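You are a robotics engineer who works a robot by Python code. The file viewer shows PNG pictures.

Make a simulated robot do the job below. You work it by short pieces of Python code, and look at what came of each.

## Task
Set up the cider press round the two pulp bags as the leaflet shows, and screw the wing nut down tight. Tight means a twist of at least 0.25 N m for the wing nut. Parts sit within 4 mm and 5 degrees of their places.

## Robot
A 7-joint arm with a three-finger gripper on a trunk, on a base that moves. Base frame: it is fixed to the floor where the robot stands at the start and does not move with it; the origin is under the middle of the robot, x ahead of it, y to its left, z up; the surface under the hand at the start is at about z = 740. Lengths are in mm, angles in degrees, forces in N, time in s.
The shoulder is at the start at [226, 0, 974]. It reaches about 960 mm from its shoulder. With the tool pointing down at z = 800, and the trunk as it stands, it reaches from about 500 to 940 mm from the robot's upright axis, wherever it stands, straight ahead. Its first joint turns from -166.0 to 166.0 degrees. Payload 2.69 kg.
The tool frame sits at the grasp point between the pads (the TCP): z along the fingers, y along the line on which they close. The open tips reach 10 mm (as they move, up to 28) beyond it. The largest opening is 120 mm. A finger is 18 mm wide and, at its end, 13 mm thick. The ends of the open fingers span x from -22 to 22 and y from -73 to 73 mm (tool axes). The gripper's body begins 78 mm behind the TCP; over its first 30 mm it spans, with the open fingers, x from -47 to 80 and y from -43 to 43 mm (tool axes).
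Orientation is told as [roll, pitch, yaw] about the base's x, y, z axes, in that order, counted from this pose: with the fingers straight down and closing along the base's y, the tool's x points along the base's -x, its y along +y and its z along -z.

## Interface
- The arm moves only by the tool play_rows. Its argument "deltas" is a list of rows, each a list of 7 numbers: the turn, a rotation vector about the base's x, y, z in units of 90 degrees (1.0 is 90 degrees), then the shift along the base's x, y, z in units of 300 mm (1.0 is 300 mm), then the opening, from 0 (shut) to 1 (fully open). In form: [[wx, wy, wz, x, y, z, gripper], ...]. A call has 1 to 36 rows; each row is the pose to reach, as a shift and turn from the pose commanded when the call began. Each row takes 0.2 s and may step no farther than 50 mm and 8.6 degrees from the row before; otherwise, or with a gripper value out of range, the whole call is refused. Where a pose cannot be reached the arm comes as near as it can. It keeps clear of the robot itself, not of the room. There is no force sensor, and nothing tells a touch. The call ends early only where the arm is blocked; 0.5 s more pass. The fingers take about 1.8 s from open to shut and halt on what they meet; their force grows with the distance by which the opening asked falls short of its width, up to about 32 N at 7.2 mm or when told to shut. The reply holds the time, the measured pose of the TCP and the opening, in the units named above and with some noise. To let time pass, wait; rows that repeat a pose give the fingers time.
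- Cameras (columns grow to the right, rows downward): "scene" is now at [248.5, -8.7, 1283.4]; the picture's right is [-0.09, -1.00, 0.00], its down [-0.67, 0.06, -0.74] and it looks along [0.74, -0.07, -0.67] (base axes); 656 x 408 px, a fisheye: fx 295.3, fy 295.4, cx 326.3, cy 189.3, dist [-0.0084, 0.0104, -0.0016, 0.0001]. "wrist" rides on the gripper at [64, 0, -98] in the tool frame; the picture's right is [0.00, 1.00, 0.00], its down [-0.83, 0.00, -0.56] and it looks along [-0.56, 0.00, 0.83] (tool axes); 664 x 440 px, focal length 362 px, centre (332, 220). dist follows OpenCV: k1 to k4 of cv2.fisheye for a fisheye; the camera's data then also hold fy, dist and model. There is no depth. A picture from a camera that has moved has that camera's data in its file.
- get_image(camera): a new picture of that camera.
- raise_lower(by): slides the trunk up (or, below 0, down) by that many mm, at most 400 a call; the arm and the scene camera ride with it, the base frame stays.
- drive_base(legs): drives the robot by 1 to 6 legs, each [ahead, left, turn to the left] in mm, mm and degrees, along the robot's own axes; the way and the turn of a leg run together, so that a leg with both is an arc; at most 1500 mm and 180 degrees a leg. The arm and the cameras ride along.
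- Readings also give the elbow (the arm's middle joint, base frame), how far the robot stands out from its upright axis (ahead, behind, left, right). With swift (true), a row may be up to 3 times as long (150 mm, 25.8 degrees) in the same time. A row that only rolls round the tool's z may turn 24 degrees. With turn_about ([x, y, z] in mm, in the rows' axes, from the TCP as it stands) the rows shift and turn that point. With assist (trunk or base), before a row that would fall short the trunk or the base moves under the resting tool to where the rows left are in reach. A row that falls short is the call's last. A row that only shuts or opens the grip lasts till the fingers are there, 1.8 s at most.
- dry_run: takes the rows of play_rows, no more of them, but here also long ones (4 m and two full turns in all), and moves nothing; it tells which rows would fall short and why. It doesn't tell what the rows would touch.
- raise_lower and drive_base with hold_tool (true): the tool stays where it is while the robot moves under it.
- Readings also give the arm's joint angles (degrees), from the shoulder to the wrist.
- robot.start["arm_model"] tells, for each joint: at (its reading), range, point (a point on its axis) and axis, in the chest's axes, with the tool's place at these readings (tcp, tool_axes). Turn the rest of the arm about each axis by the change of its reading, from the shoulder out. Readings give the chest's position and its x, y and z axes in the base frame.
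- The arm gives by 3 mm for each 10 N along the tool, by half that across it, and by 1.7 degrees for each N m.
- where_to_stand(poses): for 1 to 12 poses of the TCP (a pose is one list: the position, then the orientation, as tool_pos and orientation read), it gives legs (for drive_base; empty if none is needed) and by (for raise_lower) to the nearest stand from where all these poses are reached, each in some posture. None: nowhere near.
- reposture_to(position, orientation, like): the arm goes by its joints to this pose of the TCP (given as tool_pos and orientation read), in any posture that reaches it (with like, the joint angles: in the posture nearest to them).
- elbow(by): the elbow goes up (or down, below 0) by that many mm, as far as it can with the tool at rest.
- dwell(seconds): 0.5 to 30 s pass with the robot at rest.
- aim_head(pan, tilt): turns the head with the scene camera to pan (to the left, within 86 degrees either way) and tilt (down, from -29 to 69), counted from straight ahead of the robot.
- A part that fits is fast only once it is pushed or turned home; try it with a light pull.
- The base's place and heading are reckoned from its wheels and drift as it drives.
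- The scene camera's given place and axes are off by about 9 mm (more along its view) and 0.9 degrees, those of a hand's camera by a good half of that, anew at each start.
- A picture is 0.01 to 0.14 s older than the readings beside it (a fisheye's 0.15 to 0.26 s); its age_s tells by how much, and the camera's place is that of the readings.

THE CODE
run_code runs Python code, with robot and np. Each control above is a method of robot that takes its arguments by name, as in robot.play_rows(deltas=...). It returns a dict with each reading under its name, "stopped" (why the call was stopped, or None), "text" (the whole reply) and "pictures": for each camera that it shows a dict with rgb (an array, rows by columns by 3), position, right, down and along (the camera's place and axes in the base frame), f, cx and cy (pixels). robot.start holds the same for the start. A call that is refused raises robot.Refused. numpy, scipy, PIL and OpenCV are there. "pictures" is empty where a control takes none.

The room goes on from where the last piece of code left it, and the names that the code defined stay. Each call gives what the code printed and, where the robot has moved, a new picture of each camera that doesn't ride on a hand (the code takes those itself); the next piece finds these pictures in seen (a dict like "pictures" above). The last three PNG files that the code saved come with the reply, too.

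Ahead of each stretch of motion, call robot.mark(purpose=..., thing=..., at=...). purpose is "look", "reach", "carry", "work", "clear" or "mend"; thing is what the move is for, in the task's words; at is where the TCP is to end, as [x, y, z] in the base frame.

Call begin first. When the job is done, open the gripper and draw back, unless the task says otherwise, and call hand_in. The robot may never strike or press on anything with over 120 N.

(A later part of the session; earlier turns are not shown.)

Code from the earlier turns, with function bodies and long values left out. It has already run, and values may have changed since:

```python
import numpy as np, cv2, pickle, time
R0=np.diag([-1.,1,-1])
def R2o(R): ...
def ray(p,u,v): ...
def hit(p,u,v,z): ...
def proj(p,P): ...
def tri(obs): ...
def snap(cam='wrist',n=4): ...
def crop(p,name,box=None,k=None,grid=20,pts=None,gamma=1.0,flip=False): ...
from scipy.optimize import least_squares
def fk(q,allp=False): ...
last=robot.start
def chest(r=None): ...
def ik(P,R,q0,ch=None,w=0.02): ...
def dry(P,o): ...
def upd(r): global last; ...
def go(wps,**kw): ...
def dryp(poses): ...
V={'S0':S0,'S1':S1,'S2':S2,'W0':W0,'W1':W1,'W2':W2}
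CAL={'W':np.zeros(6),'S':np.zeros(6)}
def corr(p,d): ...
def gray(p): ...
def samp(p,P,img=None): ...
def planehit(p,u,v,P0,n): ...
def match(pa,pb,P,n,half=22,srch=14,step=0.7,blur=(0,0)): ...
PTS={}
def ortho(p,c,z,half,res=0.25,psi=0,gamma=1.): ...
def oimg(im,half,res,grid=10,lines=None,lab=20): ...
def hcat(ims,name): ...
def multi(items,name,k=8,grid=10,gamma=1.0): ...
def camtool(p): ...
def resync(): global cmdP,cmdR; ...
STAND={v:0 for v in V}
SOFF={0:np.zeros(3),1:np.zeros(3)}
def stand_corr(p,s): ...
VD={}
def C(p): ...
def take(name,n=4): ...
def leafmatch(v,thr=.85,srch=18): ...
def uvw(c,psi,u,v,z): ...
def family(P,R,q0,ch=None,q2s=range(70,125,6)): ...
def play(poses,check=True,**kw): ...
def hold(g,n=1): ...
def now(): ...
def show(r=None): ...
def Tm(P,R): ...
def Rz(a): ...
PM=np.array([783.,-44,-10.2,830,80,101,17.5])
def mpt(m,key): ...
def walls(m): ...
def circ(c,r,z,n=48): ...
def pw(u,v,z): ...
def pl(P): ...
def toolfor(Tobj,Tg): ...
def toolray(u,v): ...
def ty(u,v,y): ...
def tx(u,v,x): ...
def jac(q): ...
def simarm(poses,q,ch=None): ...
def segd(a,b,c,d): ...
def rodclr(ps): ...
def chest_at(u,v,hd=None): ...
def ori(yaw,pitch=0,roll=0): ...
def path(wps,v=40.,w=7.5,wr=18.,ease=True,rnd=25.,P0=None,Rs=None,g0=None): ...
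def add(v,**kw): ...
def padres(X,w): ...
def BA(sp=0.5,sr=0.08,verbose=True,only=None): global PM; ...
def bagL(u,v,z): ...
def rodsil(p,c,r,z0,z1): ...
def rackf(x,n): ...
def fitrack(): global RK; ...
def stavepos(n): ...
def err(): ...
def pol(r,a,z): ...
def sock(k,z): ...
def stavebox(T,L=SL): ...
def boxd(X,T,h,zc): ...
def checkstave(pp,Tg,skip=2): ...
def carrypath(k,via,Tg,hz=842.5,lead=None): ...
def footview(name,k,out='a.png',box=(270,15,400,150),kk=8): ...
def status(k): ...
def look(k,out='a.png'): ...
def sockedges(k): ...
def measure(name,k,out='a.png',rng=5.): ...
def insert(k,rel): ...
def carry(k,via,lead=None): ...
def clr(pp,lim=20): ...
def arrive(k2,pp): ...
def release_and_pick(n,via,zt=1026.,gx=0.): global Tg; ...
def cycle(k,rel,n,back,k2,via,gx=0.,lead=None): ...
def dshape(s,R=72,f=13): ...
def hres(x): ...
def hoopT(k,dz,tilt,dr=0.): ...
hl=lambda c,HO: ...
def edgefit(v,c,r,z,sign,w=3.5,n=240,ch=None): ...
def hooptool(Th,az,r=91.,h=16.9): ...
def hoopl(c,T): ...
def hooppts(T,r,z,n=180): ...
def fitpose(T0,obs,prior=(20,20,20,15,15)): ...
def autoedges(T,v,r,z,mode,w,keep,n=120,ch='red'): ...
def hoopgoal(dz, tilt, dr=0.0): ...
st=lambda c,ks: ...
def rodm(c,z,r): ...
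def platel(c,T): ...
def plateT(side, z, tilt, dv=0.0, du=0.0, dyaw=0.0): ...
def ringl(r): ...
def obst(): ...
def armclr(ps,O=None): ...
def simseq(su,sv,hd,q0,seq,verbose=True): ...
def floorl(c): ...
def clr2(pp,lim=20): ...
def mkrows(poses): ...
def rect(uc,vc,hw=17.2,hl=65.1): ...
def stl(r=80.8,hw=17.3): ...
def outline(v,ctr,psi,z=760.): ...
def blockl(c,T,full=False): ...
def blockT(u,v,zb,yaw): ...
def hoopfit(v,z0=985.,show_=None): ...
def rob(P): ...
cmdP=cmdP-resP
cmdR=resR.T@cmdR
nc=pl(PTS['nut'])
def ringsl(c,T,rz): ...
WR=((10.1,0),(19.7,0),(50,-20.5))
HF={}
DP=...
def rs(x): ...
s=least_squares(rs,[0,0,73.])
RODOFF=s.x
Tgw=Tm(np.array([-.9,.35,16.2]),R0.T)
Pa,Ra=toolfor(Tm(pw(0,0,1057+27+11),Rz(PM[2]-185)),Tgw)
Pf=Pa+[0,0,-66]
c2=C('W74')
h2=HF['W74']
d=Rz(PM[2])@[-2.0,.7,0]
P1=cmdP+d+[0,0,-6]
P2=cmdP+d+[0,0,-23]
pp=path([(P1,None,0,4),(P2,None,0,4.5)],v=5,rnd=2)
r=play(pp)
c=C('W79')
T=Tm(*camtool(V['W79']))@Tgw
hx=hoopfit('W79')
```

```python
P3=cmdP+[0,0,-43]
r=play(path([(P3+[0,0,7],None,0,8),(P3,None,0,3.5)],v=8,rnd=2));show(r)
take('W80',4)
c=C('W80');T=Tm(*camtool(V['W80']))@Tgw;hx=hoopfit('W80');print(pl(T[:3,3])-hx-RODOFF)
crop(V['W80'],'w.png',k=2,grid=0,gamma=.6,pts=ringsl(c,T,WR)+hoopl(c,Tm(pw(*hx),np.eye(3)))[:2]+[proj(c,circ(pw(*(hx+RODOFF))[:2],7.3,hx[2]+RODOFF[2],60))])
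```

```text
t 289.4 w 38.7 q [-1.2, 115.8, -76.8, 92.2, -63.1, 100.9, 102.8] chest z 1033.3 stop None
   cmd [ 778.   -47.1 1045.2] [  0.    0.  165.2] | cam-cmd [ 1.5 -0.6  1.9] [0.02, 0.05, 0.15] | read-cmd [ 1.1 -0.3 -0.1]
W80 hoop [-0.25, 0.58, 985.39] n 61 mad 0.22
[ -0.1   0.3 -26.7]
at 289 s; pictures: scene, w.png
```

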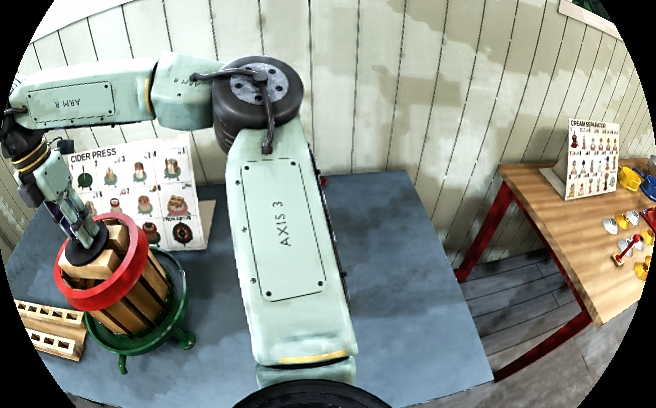

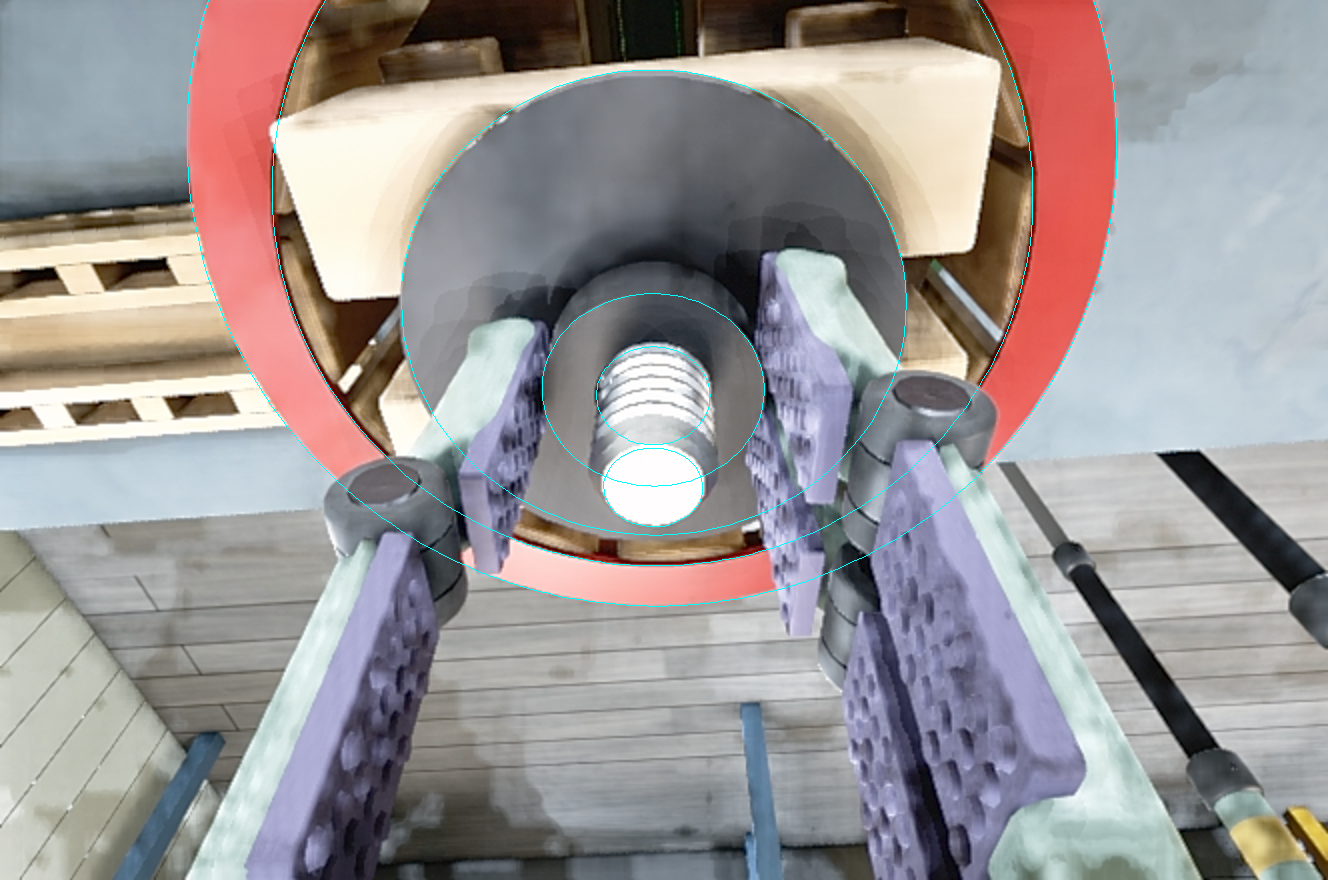

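```python
AX=cmdP+cmdR@[-.9,.35,0];print('axis in cmd frame',AX,pl(AX));ZTOPc=cmdP[2]+2.6-16.2+26.7;print(ZTOPc)
items=[]
for v in('S47','S55','S64','S66'):
    c=C(v);P,R=V[v]['cmd'];so=SOFF[STAND[v]];Pw=P-R[:,2]*235;c0=corr(V[v],CAL['S']+VD.get(v,0))
    n=Pw-c0['position'];n/=np.linalg.norm(n);a=np.cross(n,[0,0,1]);a/=np.linalg.norm(a);b=np.cross(n,a);t=np.linspace(0,6.3,60)[:,None]
    q=proj(c0,Pw[None])[0];Tt=Tm(P,R)
    box=lambda z:proj(c0,(Tt@np.array([[x,y,z,1] for x,y in((-24,-43),(24,-43),(24,43),(-24,43),(-24,-43))]).T).T[:,:3])
    items.append((V[v],(q[0]-45,q[1]-45,q[0]+60,q[1]+130),[proj(c0,Pw+r*(a*np.cos(t)+b*np.sin(t))) for r in(40,50)]+[box(-78),box(-135)],5))
multi(items[:2],'a.png',grid=0,gamma=.7);multi(items[2:],'b.png',grid=0,gamma=.7)
```

```text
axis in cmd frame [ 777.1  -47.2 1045.2] [  -2.     0.7 1045.2]
1058.3
at 289 s; pictures: a.png, b.png
```

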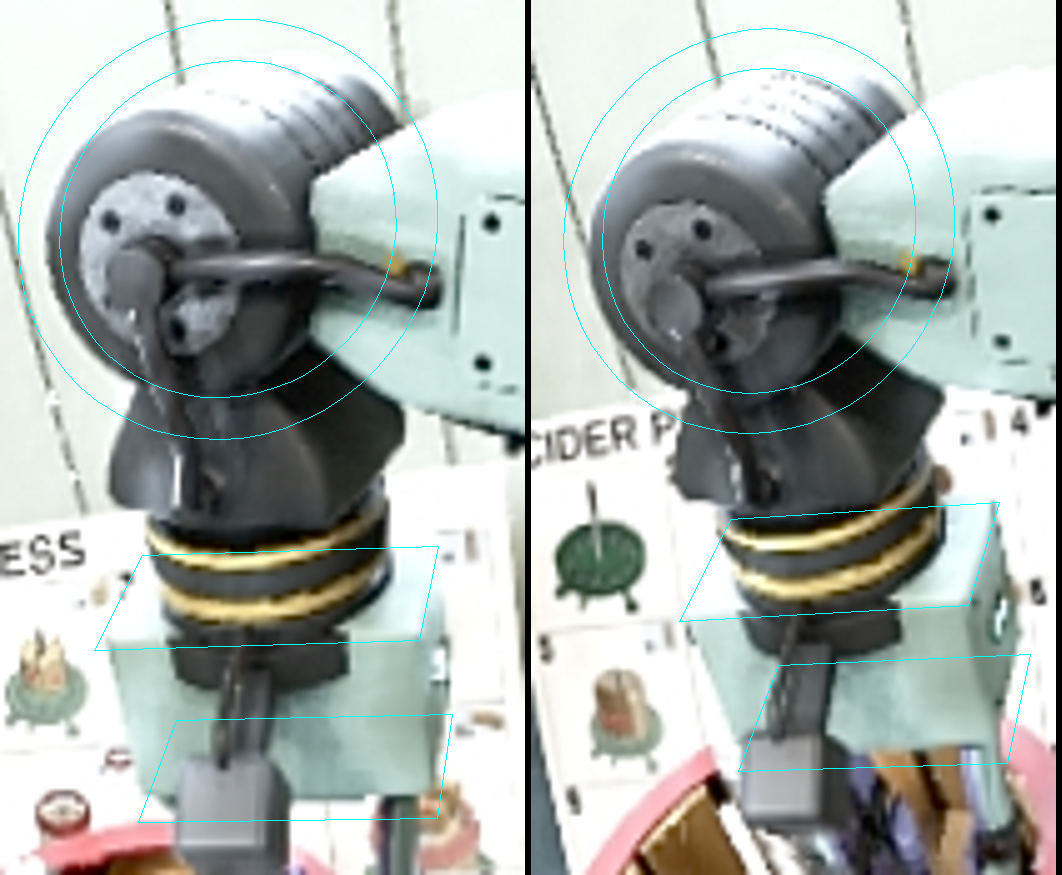

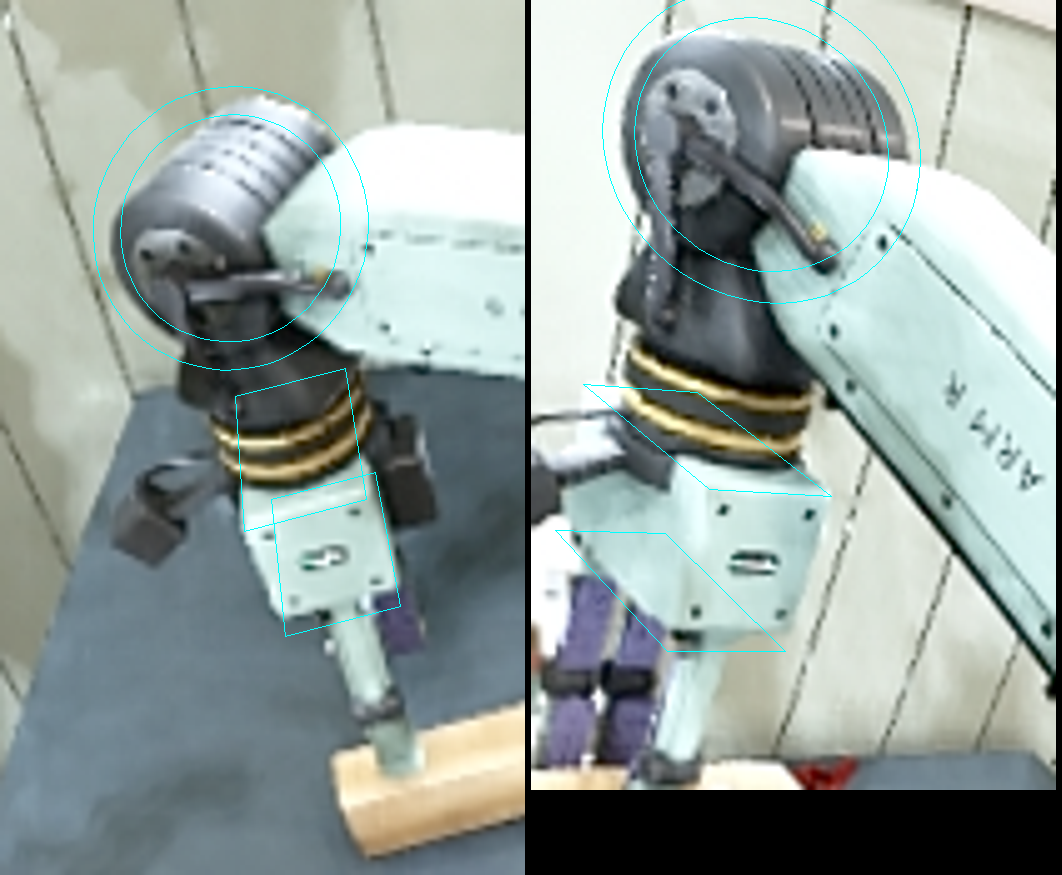

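```python
Pn=cmdP+[0,0,2]
robot.mark(purpose='clear',thing='washer',at=list(map(float,Pn+[0,0,58])))
pp=[(Pn,cmdR.copy(),50/120)]*2+path([(Pn+[0,0,58],None,50/120)],v=22,P0=Pn,g0=50/120,rnd=5)
r=play(pp);take('W81',3)
nyaw=-77.3
robot.mark(purpose='reach',thing='wing nut',at=list(map(float,pw(nc[0],nc[1],776))))
pp=path([(pw(120,-190,1095),ori(-140),50/120),(pw(335,-405,915),ori(-85),50/120),(pw(nc[0]-16,nc[1],830),ori(nyaw),50/120,28)],v=42,w=8.2,wr=8.2,rnd=40)
clr2(pp);r=play(pp);show(r)
take('W82',4);c=C('W82')
crop(V['W82'],'w.png',k=2,grid=20,gamma=.8)
oimg(ortho(c,PTS['nut'],nc[2],(60,75),.14,PM[2]+nyaw,.7),(60,75),.14,lines=[ringl(10),ringl(18)]).save('a.png')
crop(V['W81'],'b.png',k=2,grid=0,gamma=.7)
```

```text
Traceback (most recent call last):
  File "code147", line 8, in <module>
    clr2(pp);r=play(pp);show(r)
    ~~~~^^^^
  File "code110", line 7, in clr2
    o=simarm(pp,last['joint angles']);O=obst();d=[armclr(x[2],O) for x in o];i=int(np.argmin(d))
  File "code32", line 14, in simarm
    p,r,J,ps=jac(q);e=np.r_[Pl-p,Rot.from_matrix(Rl@r.T).as_rotvec()*300]
             ~~~^^^
  File "code32", line 5, in jac
    ps.append(R@PT[i]+t);ax.append(R@AX[i])
                                   ~^~~~~~
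ValueError: matmul: Input operand 1 does not have enough dimensions (has 0, gufunc core with signature (n?,k),(k,m?)->(n?,m?) requires 1)
at 291 s; pictures: scene
```

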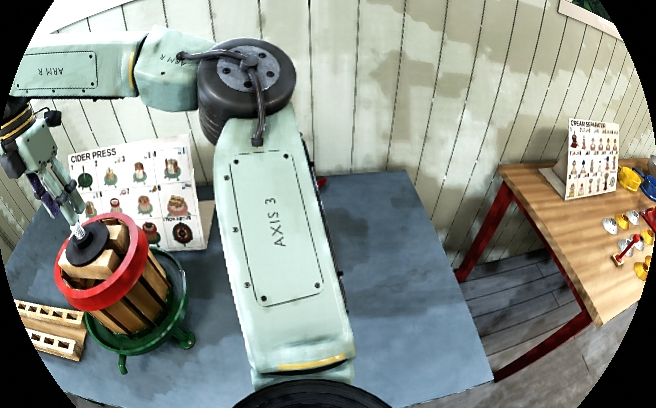

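```python
SCREW=AX.copy()
am=robot.start['arm_model'];AX=np.array(am['axis'],float);AX/=np.linalg.norm(AX,axis=1)[:,None]
c_,A_=chest();p_,r_,J_,ps_=jac(np.array(last['joint angles']));print(c_+A_@p_,cmdP)
clr2(pp);print(dryp(pp))
```

```text
[ 777.7  -46.7 1102.9] [ 778.   -47.1 1105.2]
rows 19 end q [ 25.2  88.3 -79.1  45.8 -98.8  96.6 -84.1] err 0.0 clr 201 elbow [   4.  -357.2 1218.5]
every row is in reach
at 291 s; pictures: scene
```

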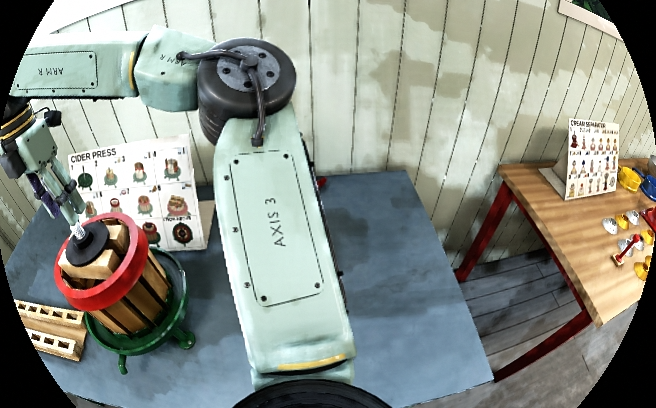

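```python
robot.mark(purpose='reach',thing='wing nut',at=list(map(float,pw(nc[0],nc[1],776))))
r=play(pp);show(r)
take('W82',4);c=C('W82')
crop(V['W82'],'w.png',k=2,grid=20,gamma=.8)
oimg(ortho(c,PTS['nut'],nc[2],(60,75),.14,PM[2]+nyaw,.7),(60,75),.14,lines=[ringl(10),ringl(18)]).save('a.png')
crop(V['W81'],'b.png',k=2,grid=0,gamma=.7)
```

```text
t 295.5 w 50.6 q [25.9, 92.8, -89.9, 46.5, -88.4, 92.1, -83.2] chest z 1033.0 stop None
   cmd [1082.8 -539.6  830. ] [  0.    0.  -87.1] | cam-cmd [-1.  -1.6  0.7] [-0.4, -0.04, -0.02] | read-cmd [ 0.1 -0.3 -1.9]
at 295 s; pictures: scene, w.png, a.png, b.png
```

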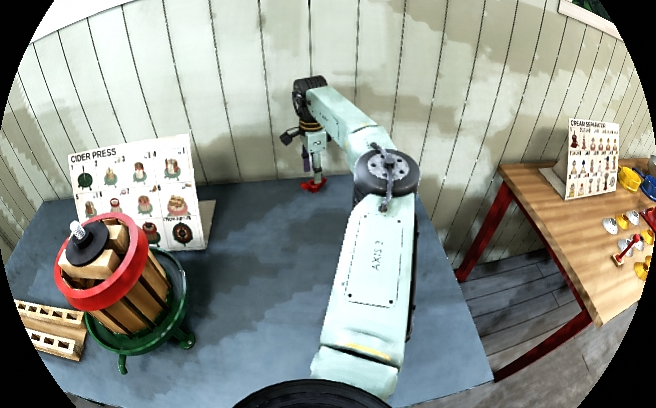

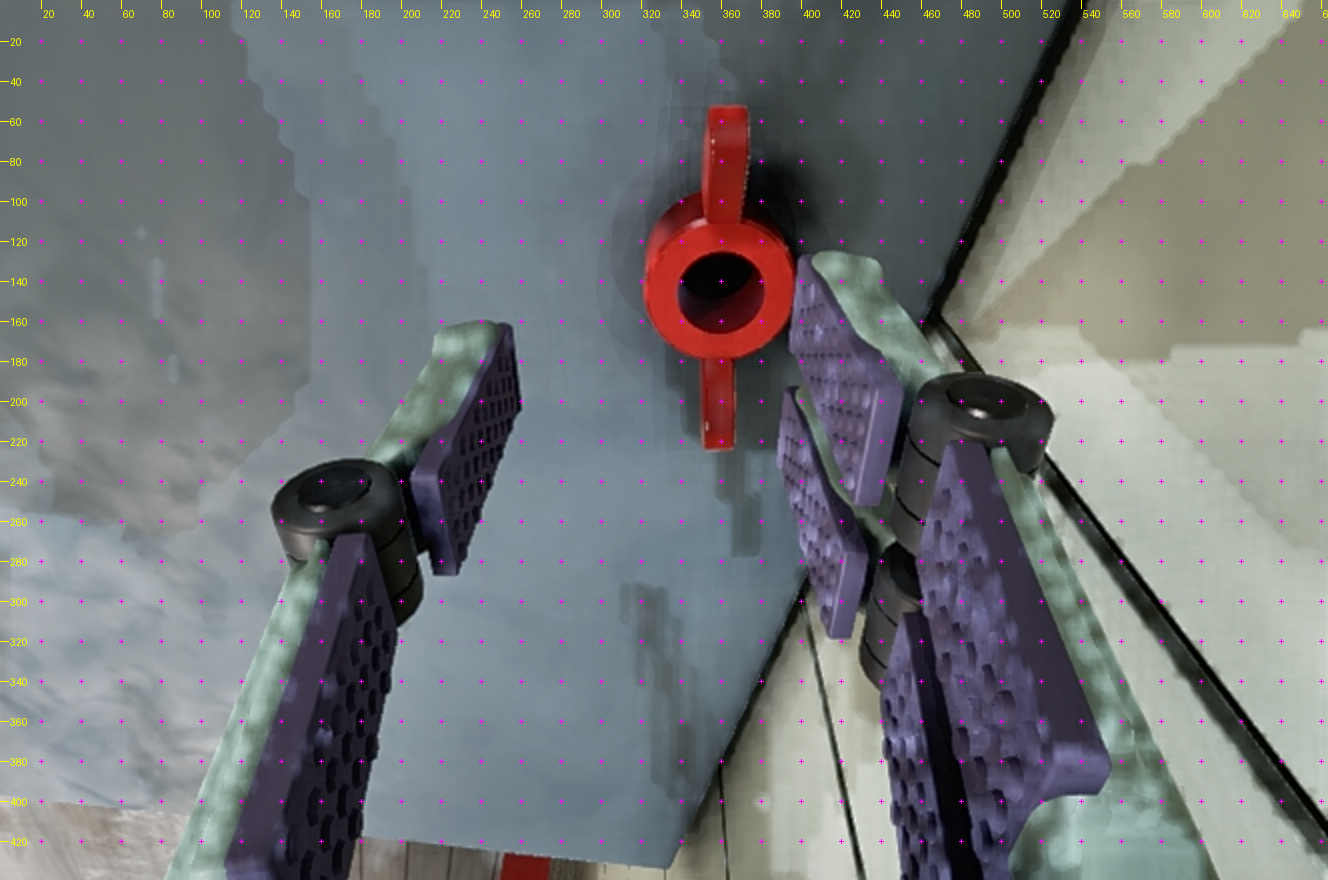

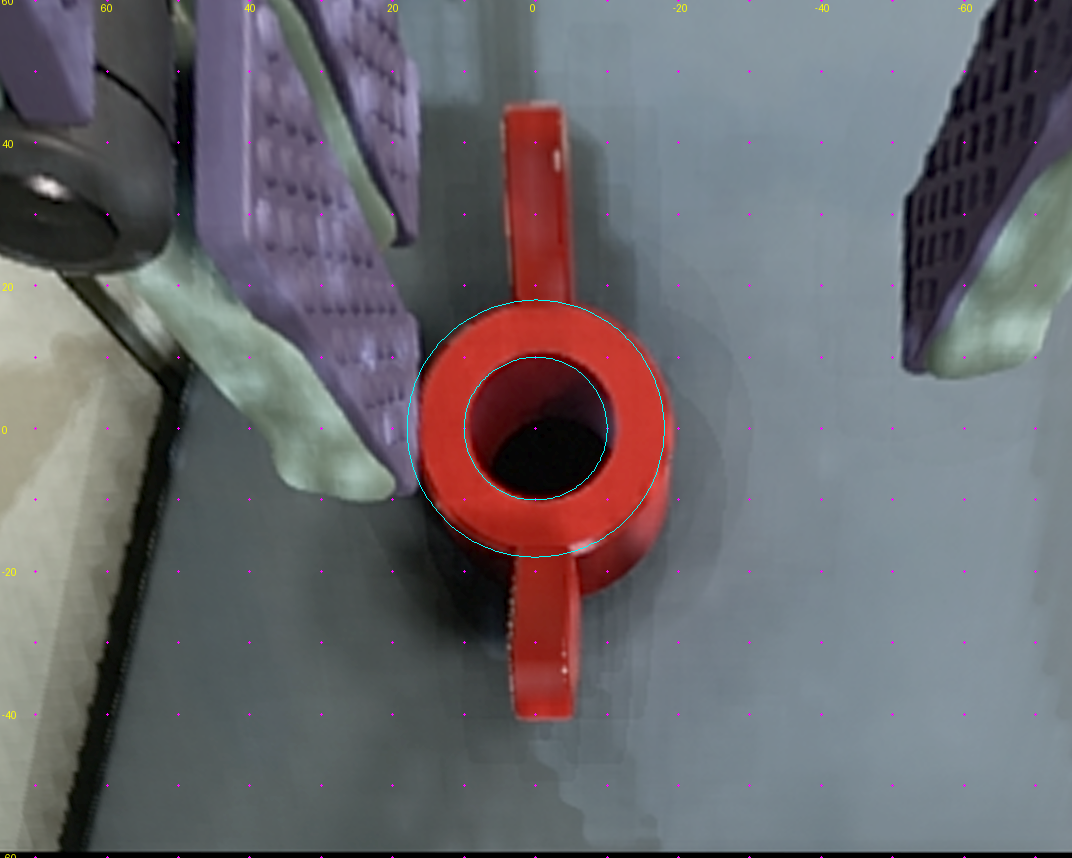

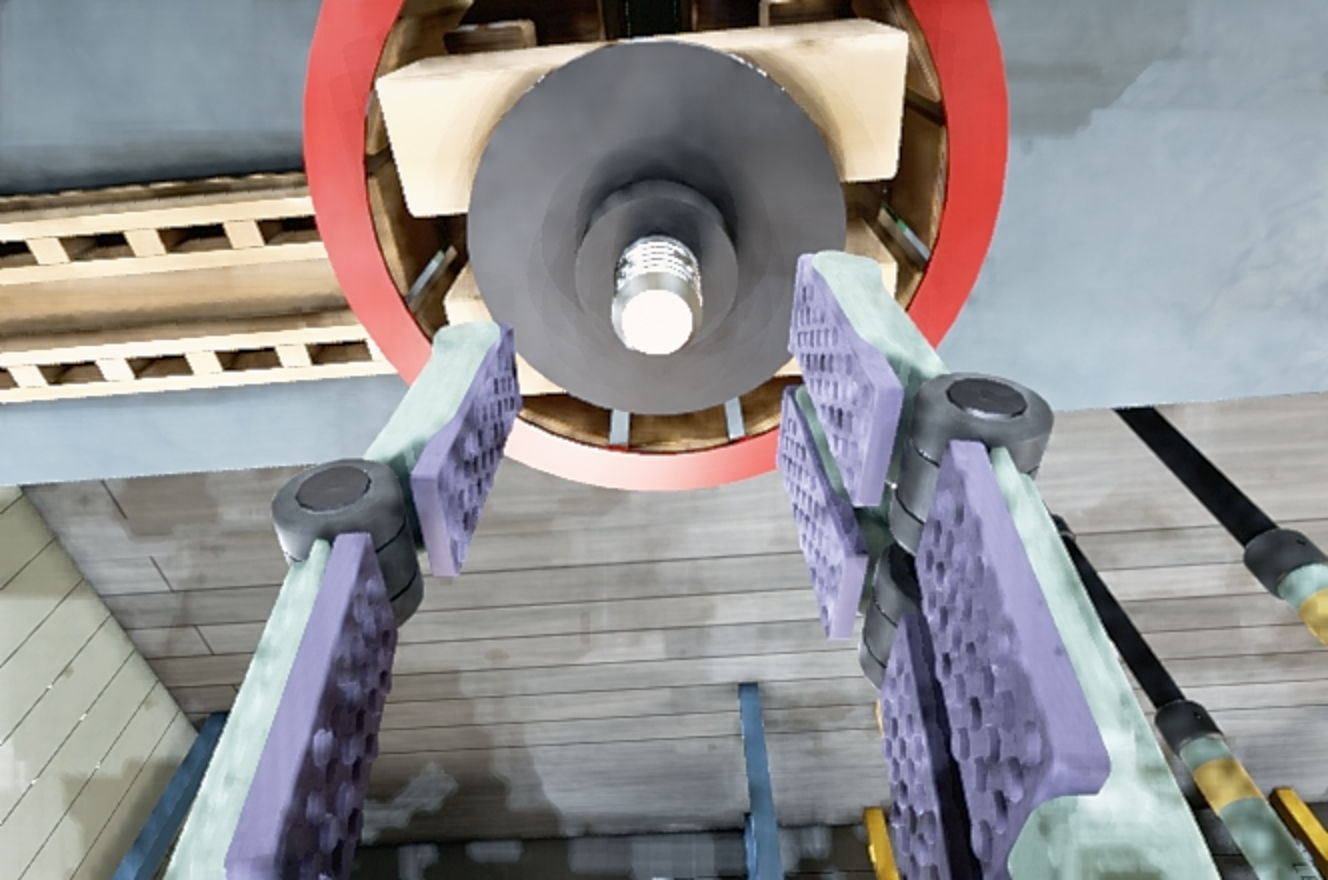

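```python
nctr=PTS['nut']+Rz(PM[2]+nyaw)@[.2,-.9,0];print(pl(nctr))
print([np.round(pl(hit(c,*q,740))[:2],1).tolist() for q in((533,2),(500,75),(463,156),(380,336),(334,430))])
Pc,Rc=camtool(V['W82'])
goal=cmdP+(nctr+[0,0,11.5]-Pc);print(goal-cmdP,pl(goal))
Rn=ori(-76.3)
pp=path([(goal+[0,0,24],Rn,48/120,14),(goal,Rn,46/120,10)],v=14,rnd=6);clr2(pp);print(dryp(pp))
for nm,pt in(('knuckle',[-22,47.3,-17]),('body',[-24,43,-100]),('box',[-50,20,-120])): print(nm,pl(goal+Rn@pt)[0])
```

```text
[ 397.9 -433.2  764.3]
[[459.0, -360.7], [459.3, -392.0], [459.4, -435.6], [459.3, -593.0], [456.6, -744.7]]
[ 15.9  -1.4 -55. ] [ 398.7 -431.5  775. ]
rows 7 end q [ 20.7  88.5 -91.3  36.3 -89.8  88.  -89.4] err 0.1 clr 247 elbow [  41.3 -486.  1022.8]
every row is in reach
knuckle 449.84319968902025
body 446.1392147651616
box 429.95137680292197
at 295 s; pictures: scene
```

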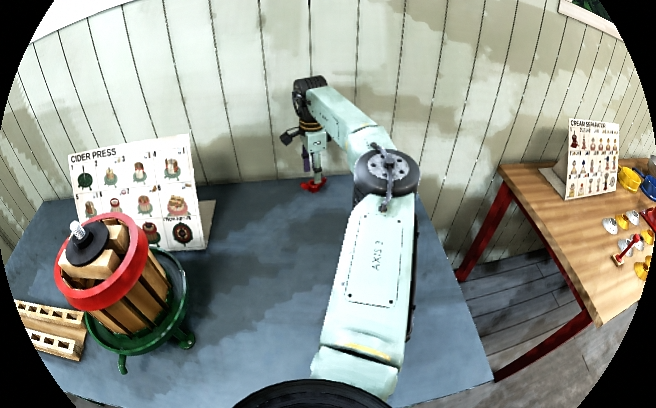

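```python
robot.mark(purpose='reach',thing='wing nut',at=list(map(float,goal)))
r=play(pp+[(goal,Rn,0)]);show(r)
take('W83',4)
NR=((10.3,0),(18,0))
Tgn=Tm(np.array([0,0,11.5]),R0.T)
crop(V['W83'],'w.png',(180,40,480,340),k=4,grid=20,gamma=.7,pts=ringsl(C('W83'),Tm(*camtool(V['W83']))@Tgn,NR+((10.3,-23.5),)))
```

```text
t 297.9 w 34.6 q [20.8, 88.5, -91.7, 36.7, -90.0, 87.6, -89.1] chest z 1033.0 stop None
   cmd [1098.7 -541.   775. ] [  0.    0.  -86.1] | cam-cmd [ 1.3 -3.  -1.3] [-0.51, -0.24, 0.32] | read-cmd [ 1.6 -0.3 -1.4]
at 298 s; pictures: scene, w.png
```

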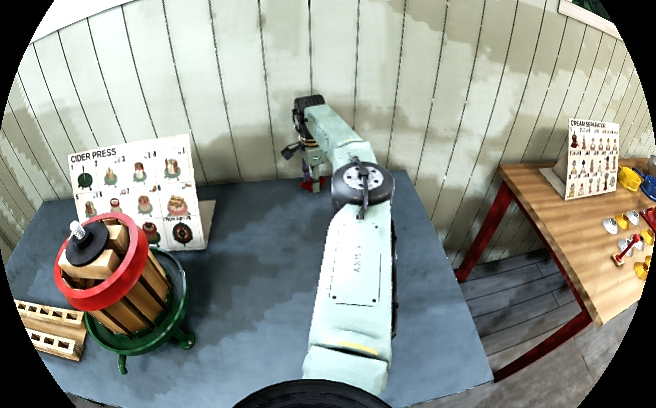

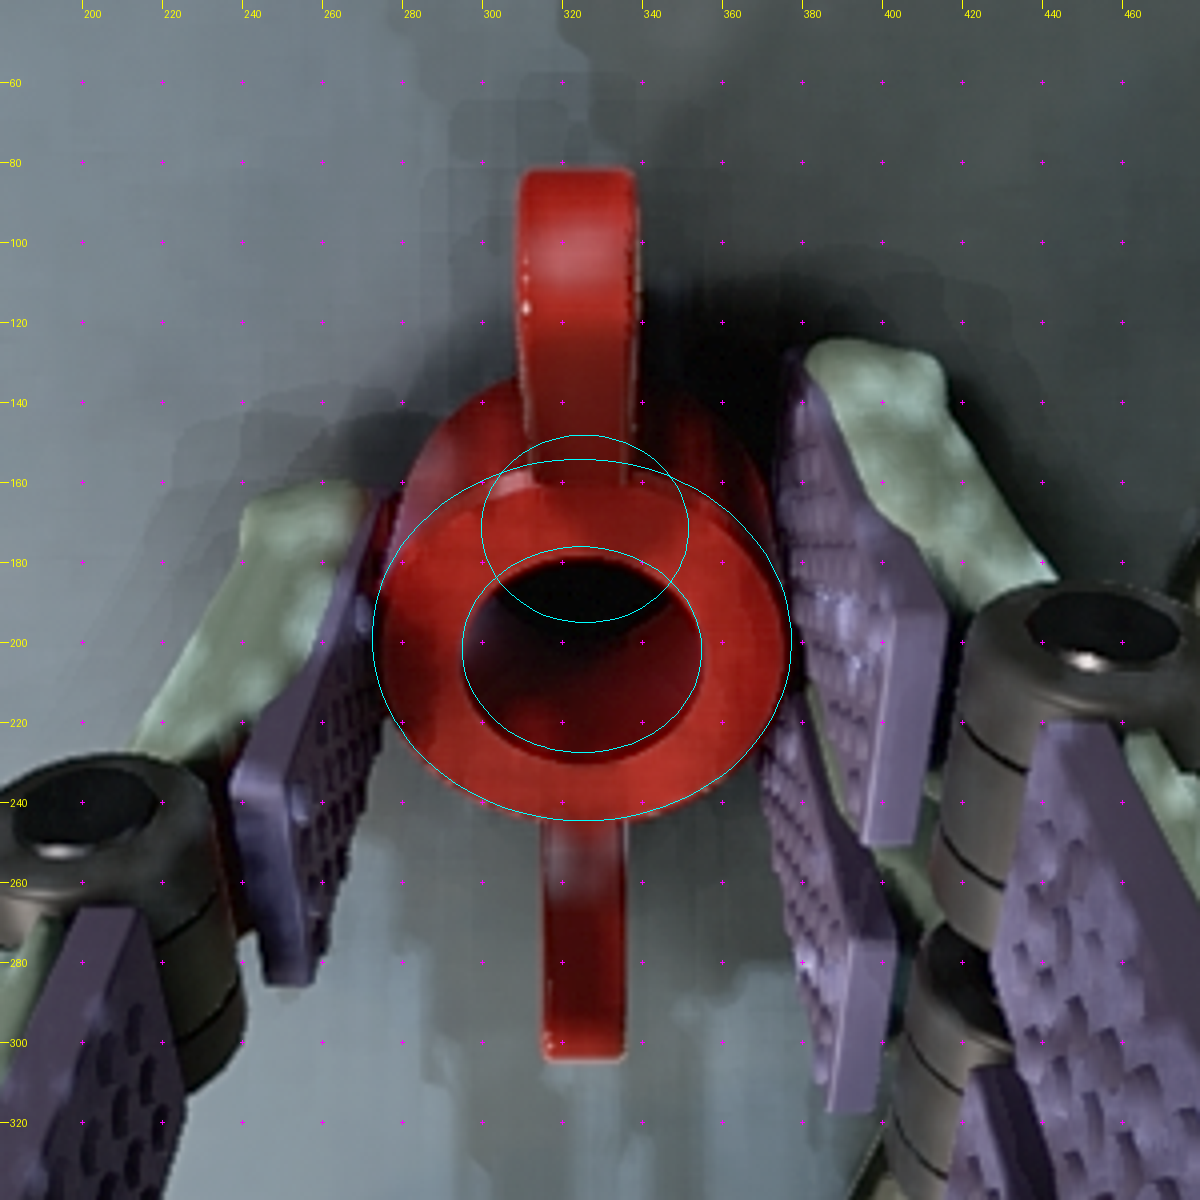

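```python
Tgn=Tm(np.array([-1.,0,11.5]),R0.T)
Pa,Ra=toolfor(Tm(np.r_[SCREW[:2],ZTOPc+8+22],Rz(PM[2]+80)),Tgn);print(pl(Pa))
robot.mark(purpose='carry',thing='wing nut',at=list(map(float,Pa+[0,0,-14])))
pp=path([(cmdP+Rz(PM[2])@[-6,0,30],None,0,18),(pw(345,-400,900),ori(-62),0),(pw(125,-190,1105),ori(22),0),(pw(22,-45,1112),ori(72),0,32),(Pa,Ra,0,16)],v=42,w=8.2,wr=8.2,rnd=30)
clr2(pp);r=play(pp);show(r);print(r['text'])
take('W84',4);take('S84',4)
c=C('W84');T=Tm(*camtool(V['W84']))@Tgn;hx=hoopfit('W84');print(pl(T[:3,3])-hx-RODOFF,R2o(camtool(V['W84'])[1]))
Tw=Tm(pw(*(hx+RODOFF-[0,0,26.7])),np.eye(3))
crop(V['W84'],'w.png',k=2,grid=0,gamma=.6,pts=ringsl(c,T,NR)+ringsl(c,Tw,WR[1:])+hoopl(c,Tm(pw(*hx),np.eye(3)))[:2]+[proj(c,circ(pw(*(hx+RODOFF))[:2],7.3,hx[2]+RODOFF[2],60))])
```

```text
[  -2.2   -0.3 1099.8]
rows 26 end q [  -5.8  111.6  -66.1   86.   -68.1  113.6 -160.3] err 0.0 clr 180 elbow [  20.4 -325.7 1178.8]
t 303.6 w 34.6 q [-5.6, 111.2, -65.8, 86.7, -68.5, 113.3, -159.9] chest z 1033.0 stop None
   cmd [ 776.7  -48.1 1099.8] [ 0.   0.  70.2] | cam-cmd [ 1.1 -0.5 -0.9] [0.43, -0.24, 0.13] | read-cmd [ 1.5 -0.7 -2.3]
clock: 303.6
tool_pos: [778.2, -48.8, 1097.5]
orientation: [0.1, -0.4, 70.0]
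width: 34.6
joint angles: [-5.6, 111.2, -65.8, 86.7, -68.5, 113.3, -159.9]
elbow: [745.1, -374.6, 1174.7]
joints allow a turn about the tool's z of: [330.0, -10.0]
trunk travel left (down, up): [-610.0, 3.0]
robot x, y, heading: [189.3, -331.0, -11.1]
stands out: [620.0, 306.0, 438.0, 306.0]
chest position: [314.7, -355.4, 1033.0]
chest axes: [[0.9814, -0.1919, -0.0001], [0.1919, 0.9814, 0.0], [0.0001, 0.0, 1.0]]
head pan, tilt: [-5.4, 42.2]
W84 hoop [-0.12, 0.57, 985.83] n 54 mad 0.21
[-0.6  0.5 29.5] [-0.1 -0.5 70.4]
at 304 s; pictures: scene, w.png
```

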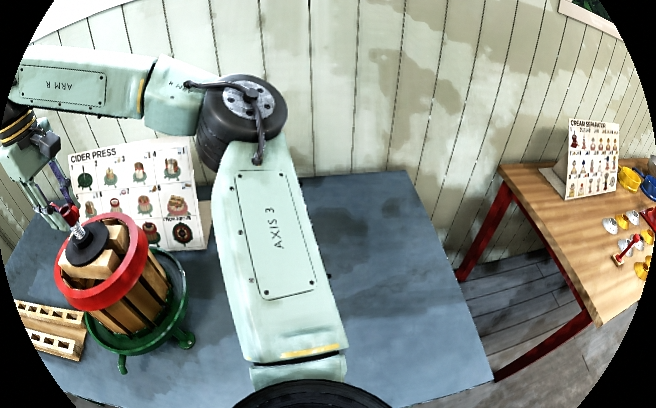

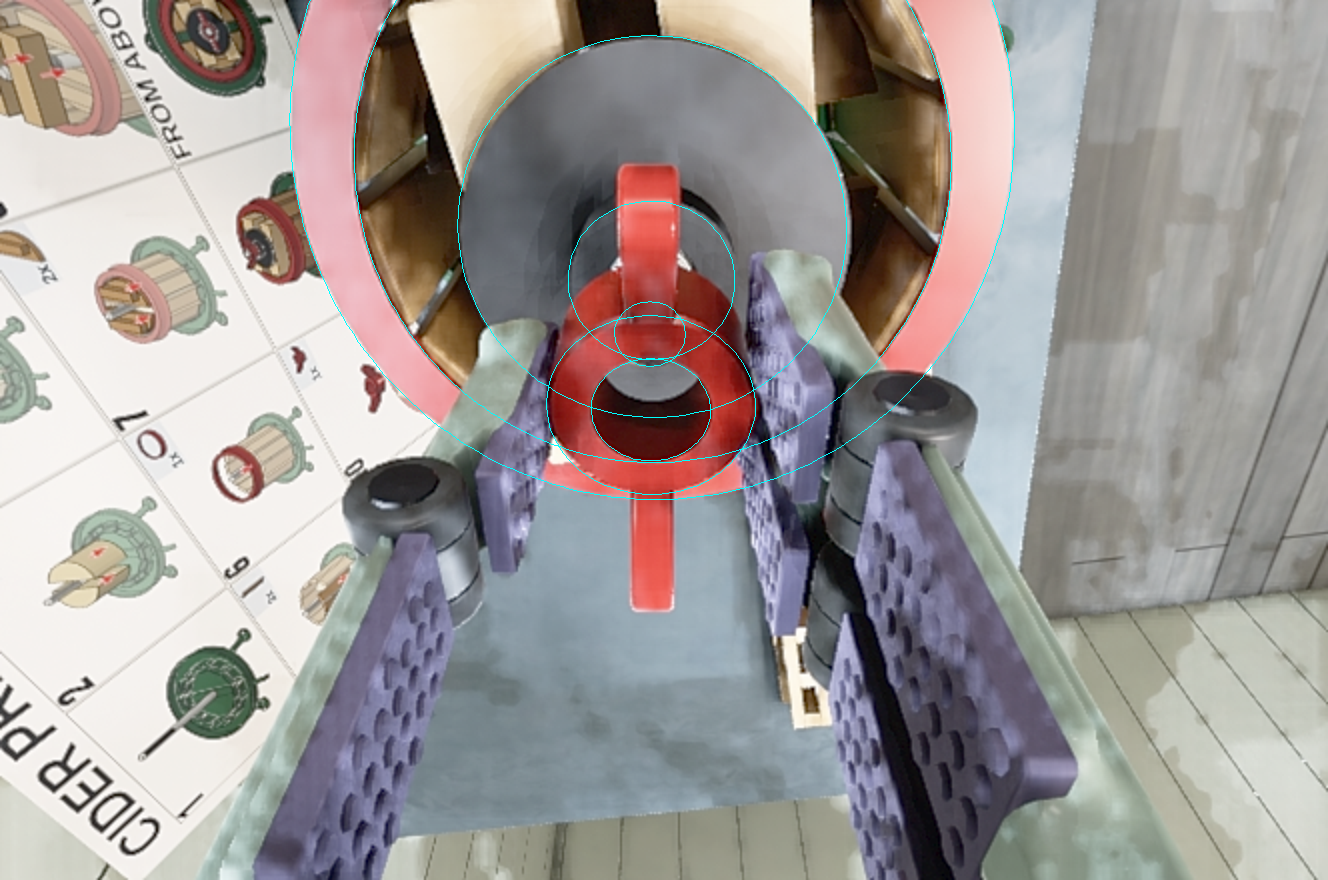

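```python
d=Rz(PM[2])@[.5,-.4,0];SCREW=SCREW+d
pp=path([(cmdP+d+[0,0,-5],None,0,4),(cmdP+d+[0,0,-14],None,0,3)],v=4,rnd=1)
r=play(pp);show(r)
def nutlook(v,img=True):
    take(v,4);c=C(v);T=Tm(*camtool(V[v]))@Tgn;hx=hoopfit(v);rel=pl(T[:3,3])-hx-RODOFF;print('tool-held nut top rel. screw top',np.round(rel,1),'tool',np.round(R2o(camtool(V[v])[1]),1))
    Tw=Tm(pw(*(hx+RODOFF-[0,0,26.7])),np.eye(3))
    if img: crop(V[v],'w.png',(130,0,530,340),k=3,grid=0,gamma=.6,pts=ringsl(c,T,NR)+ringsl(c,Tw,WR[1:])+[proj(c,circ(pw(*(hx+RODOFF))[:2],7.3,hx[2]+RODOFF[2],60))])
    return rel
rel=nutlook('W85')
```

```text
t 305.2 w 34.6 q [-4.9, 110.0, -66.3, 88.5, -69.2, 112.2, -159.4] chest z 1033.0 stop None
   cmd [ 777.1  -48.6 1085.8] [ 0.   0.  70.2] | cam-cmd [ 0.2 -1.6 -0.6] [0.55, -0.24, 0.17] | read-cmd [ 1.2 -1.6 -1.3]
W85 hoop [-1.06, -0.44, 984.88] n 51 mad 0.18
tool-held nut top rel. screw top [ 0.2 -0.1 16.7] tool [-0.  -0.6 70.4]
at 305 s; pictures: scene, w.png
```

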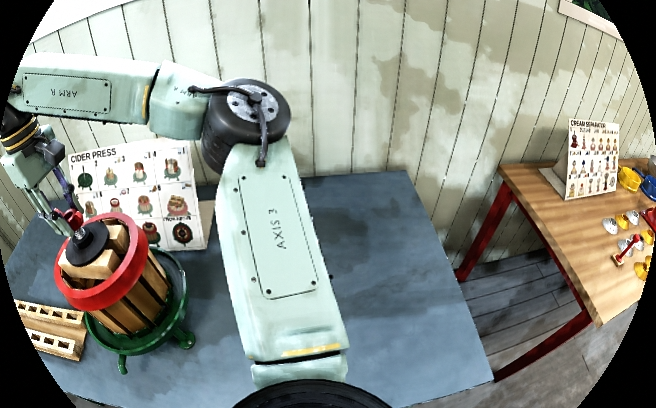

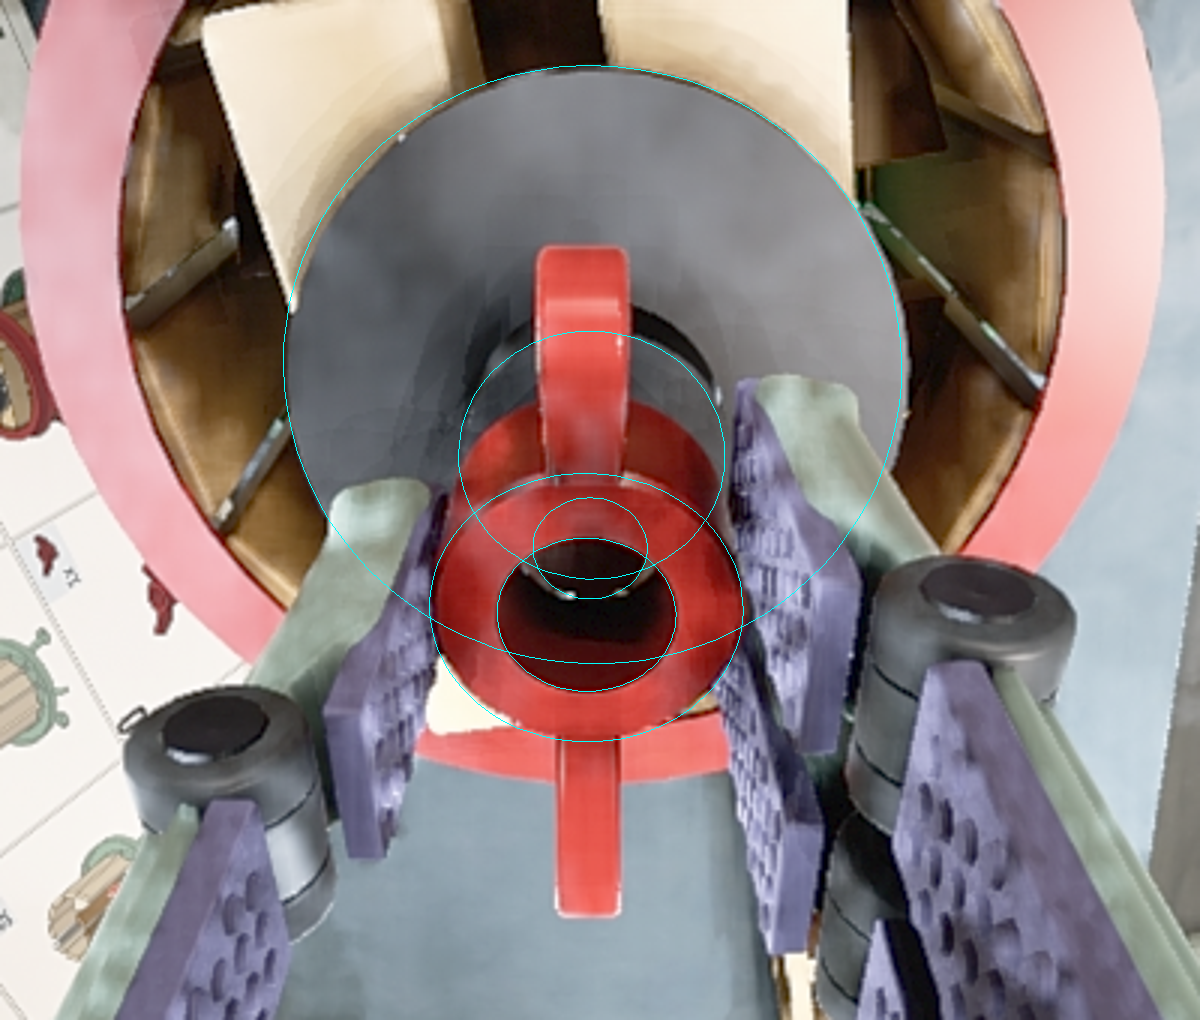

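```python
def spin(P0,Rs,ang,dz,g,off=(0,0),step=16.,ease=True):
    n=int(np.ceil(abs(ang)/step+(1 if ease else 0)));st=np.ones(n)
    if ease and n>2: st[0]=.5;st[-1]=.5
    s=np.cumsum(st)/st.sum();o=np.array([off[0],off[1],0]);ctr=P0+Rs@o
    return [(ctr-(Rz(ang*t)@Rs)@o+[0,0,dz*t],Rz(ang*t)@Rs,g) for t in s]
Ps=cmdP+[0,0,-1.8]
pp=[(Ps,cmdR.copy(),0)]+spin(Ps,cmdR,-324,-3.6,0,(-1,0),14.)
robot.mark(purpose='work',thing='wing nut',at=list(map(float,pp[-1][0])))
try:
    r=play(pp);show(r);rel=nutlook('W86')
except robot.Refused as e: print('refused',e)
```

```text
t 310.8 w 34.6 q [-1.3, 119.0, -75.7, 88.9, -60.4, 102.7, 160.2] chest z 1034.8 stop None
   cmd [ 777.8  -48.6 1080.4] [  0.    0.  106.2] | cam-cmd [-0.3  0.  -1.3] [0.31, 0.07, 0.17] | read-cmd [ 1.2  0.2 -0.5]
W86 hoop [-1.11, -0.31, 984.93] n 46 mad 0.18
tool-held nut top rel. screw top [-0.5  1.2 10.5] tool [ -0.   -0.3 106.4]
at 311 s; pictures: scene, w.png
```

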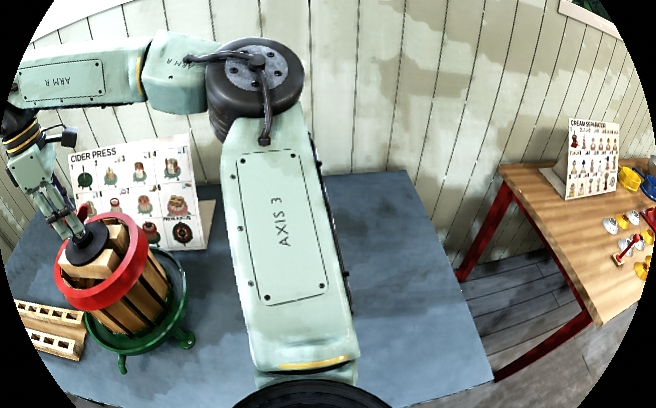

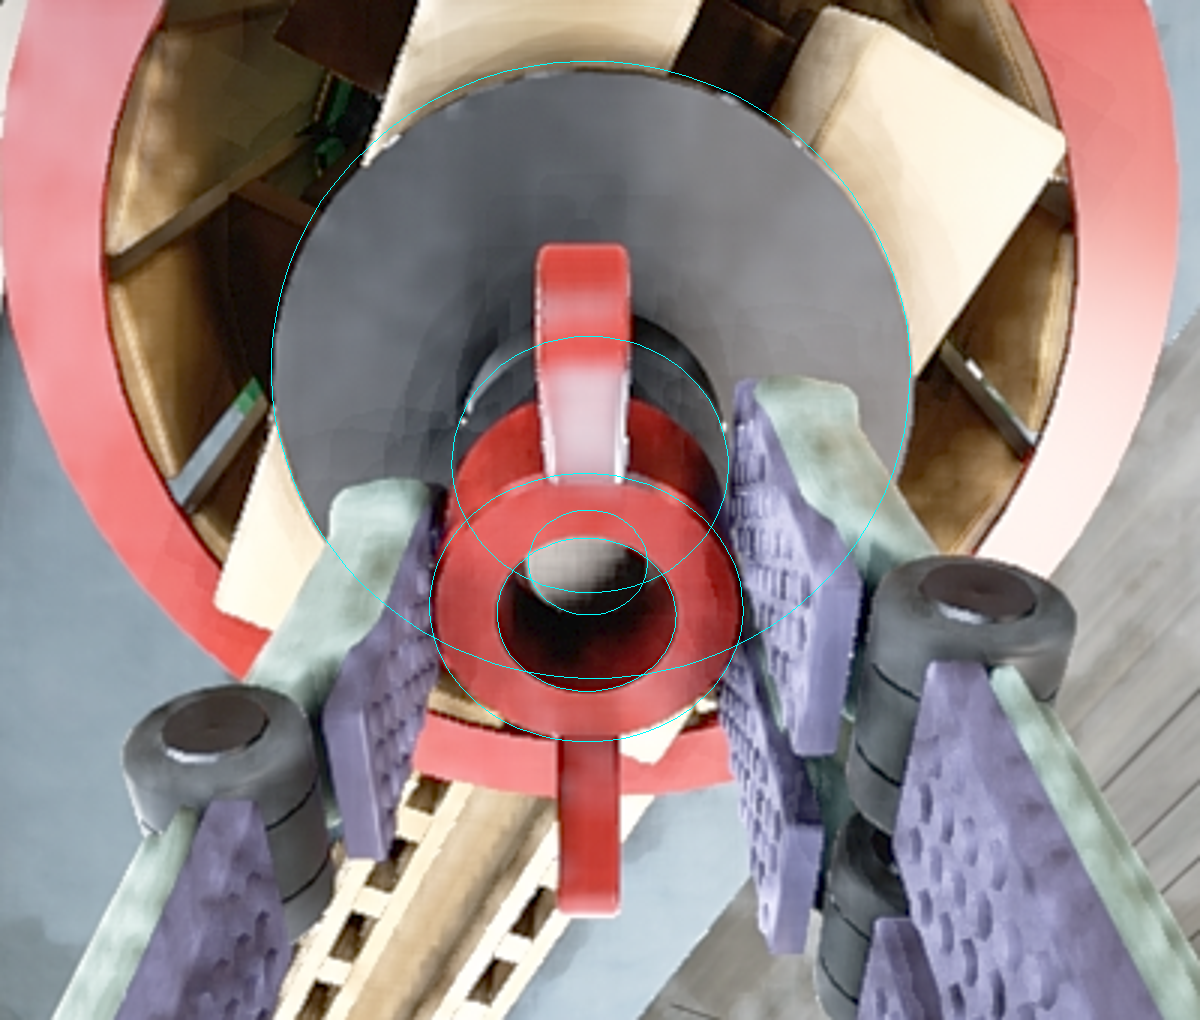

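```python
GO=96/120
ctr=cmdP+cmdR@[-1,0,0]
pp=[(cmdP.copy(),cmdR.copy(),GO)]+spin(cmdP,cmdR,180,0,GO,(-1,0),23.)
robot.mark(purpose='work',thing='wing nut',at=list(map(float,pp[-1][0])))
r=play(pp);show(r);rel=nutlook('W87')
```

```text
t 314.1 w 96.5 q [-5.1, 110.2, -67.6, 88.6, -68.9, 111.7, -15.6] chest z 1032.2 stop None
   cmd [ 777.2  -46.7 1080.4] [  0.    0.  -73.8] | cam-cmd [ 0.1 -0.7  0.1] [-0.07, -0.22, 0.35] | read-cmd [ 0.8 -1.2 -1.1]
W87 hoop [-0.24, 0.95, 986.11] n 62 mad 0.24
tool-held nut top rel. screw top [-0.9 -0.9 10.8] tool [  0.2  -0.1 -73.4]
at 314 s; pictures: scene, w.png
```

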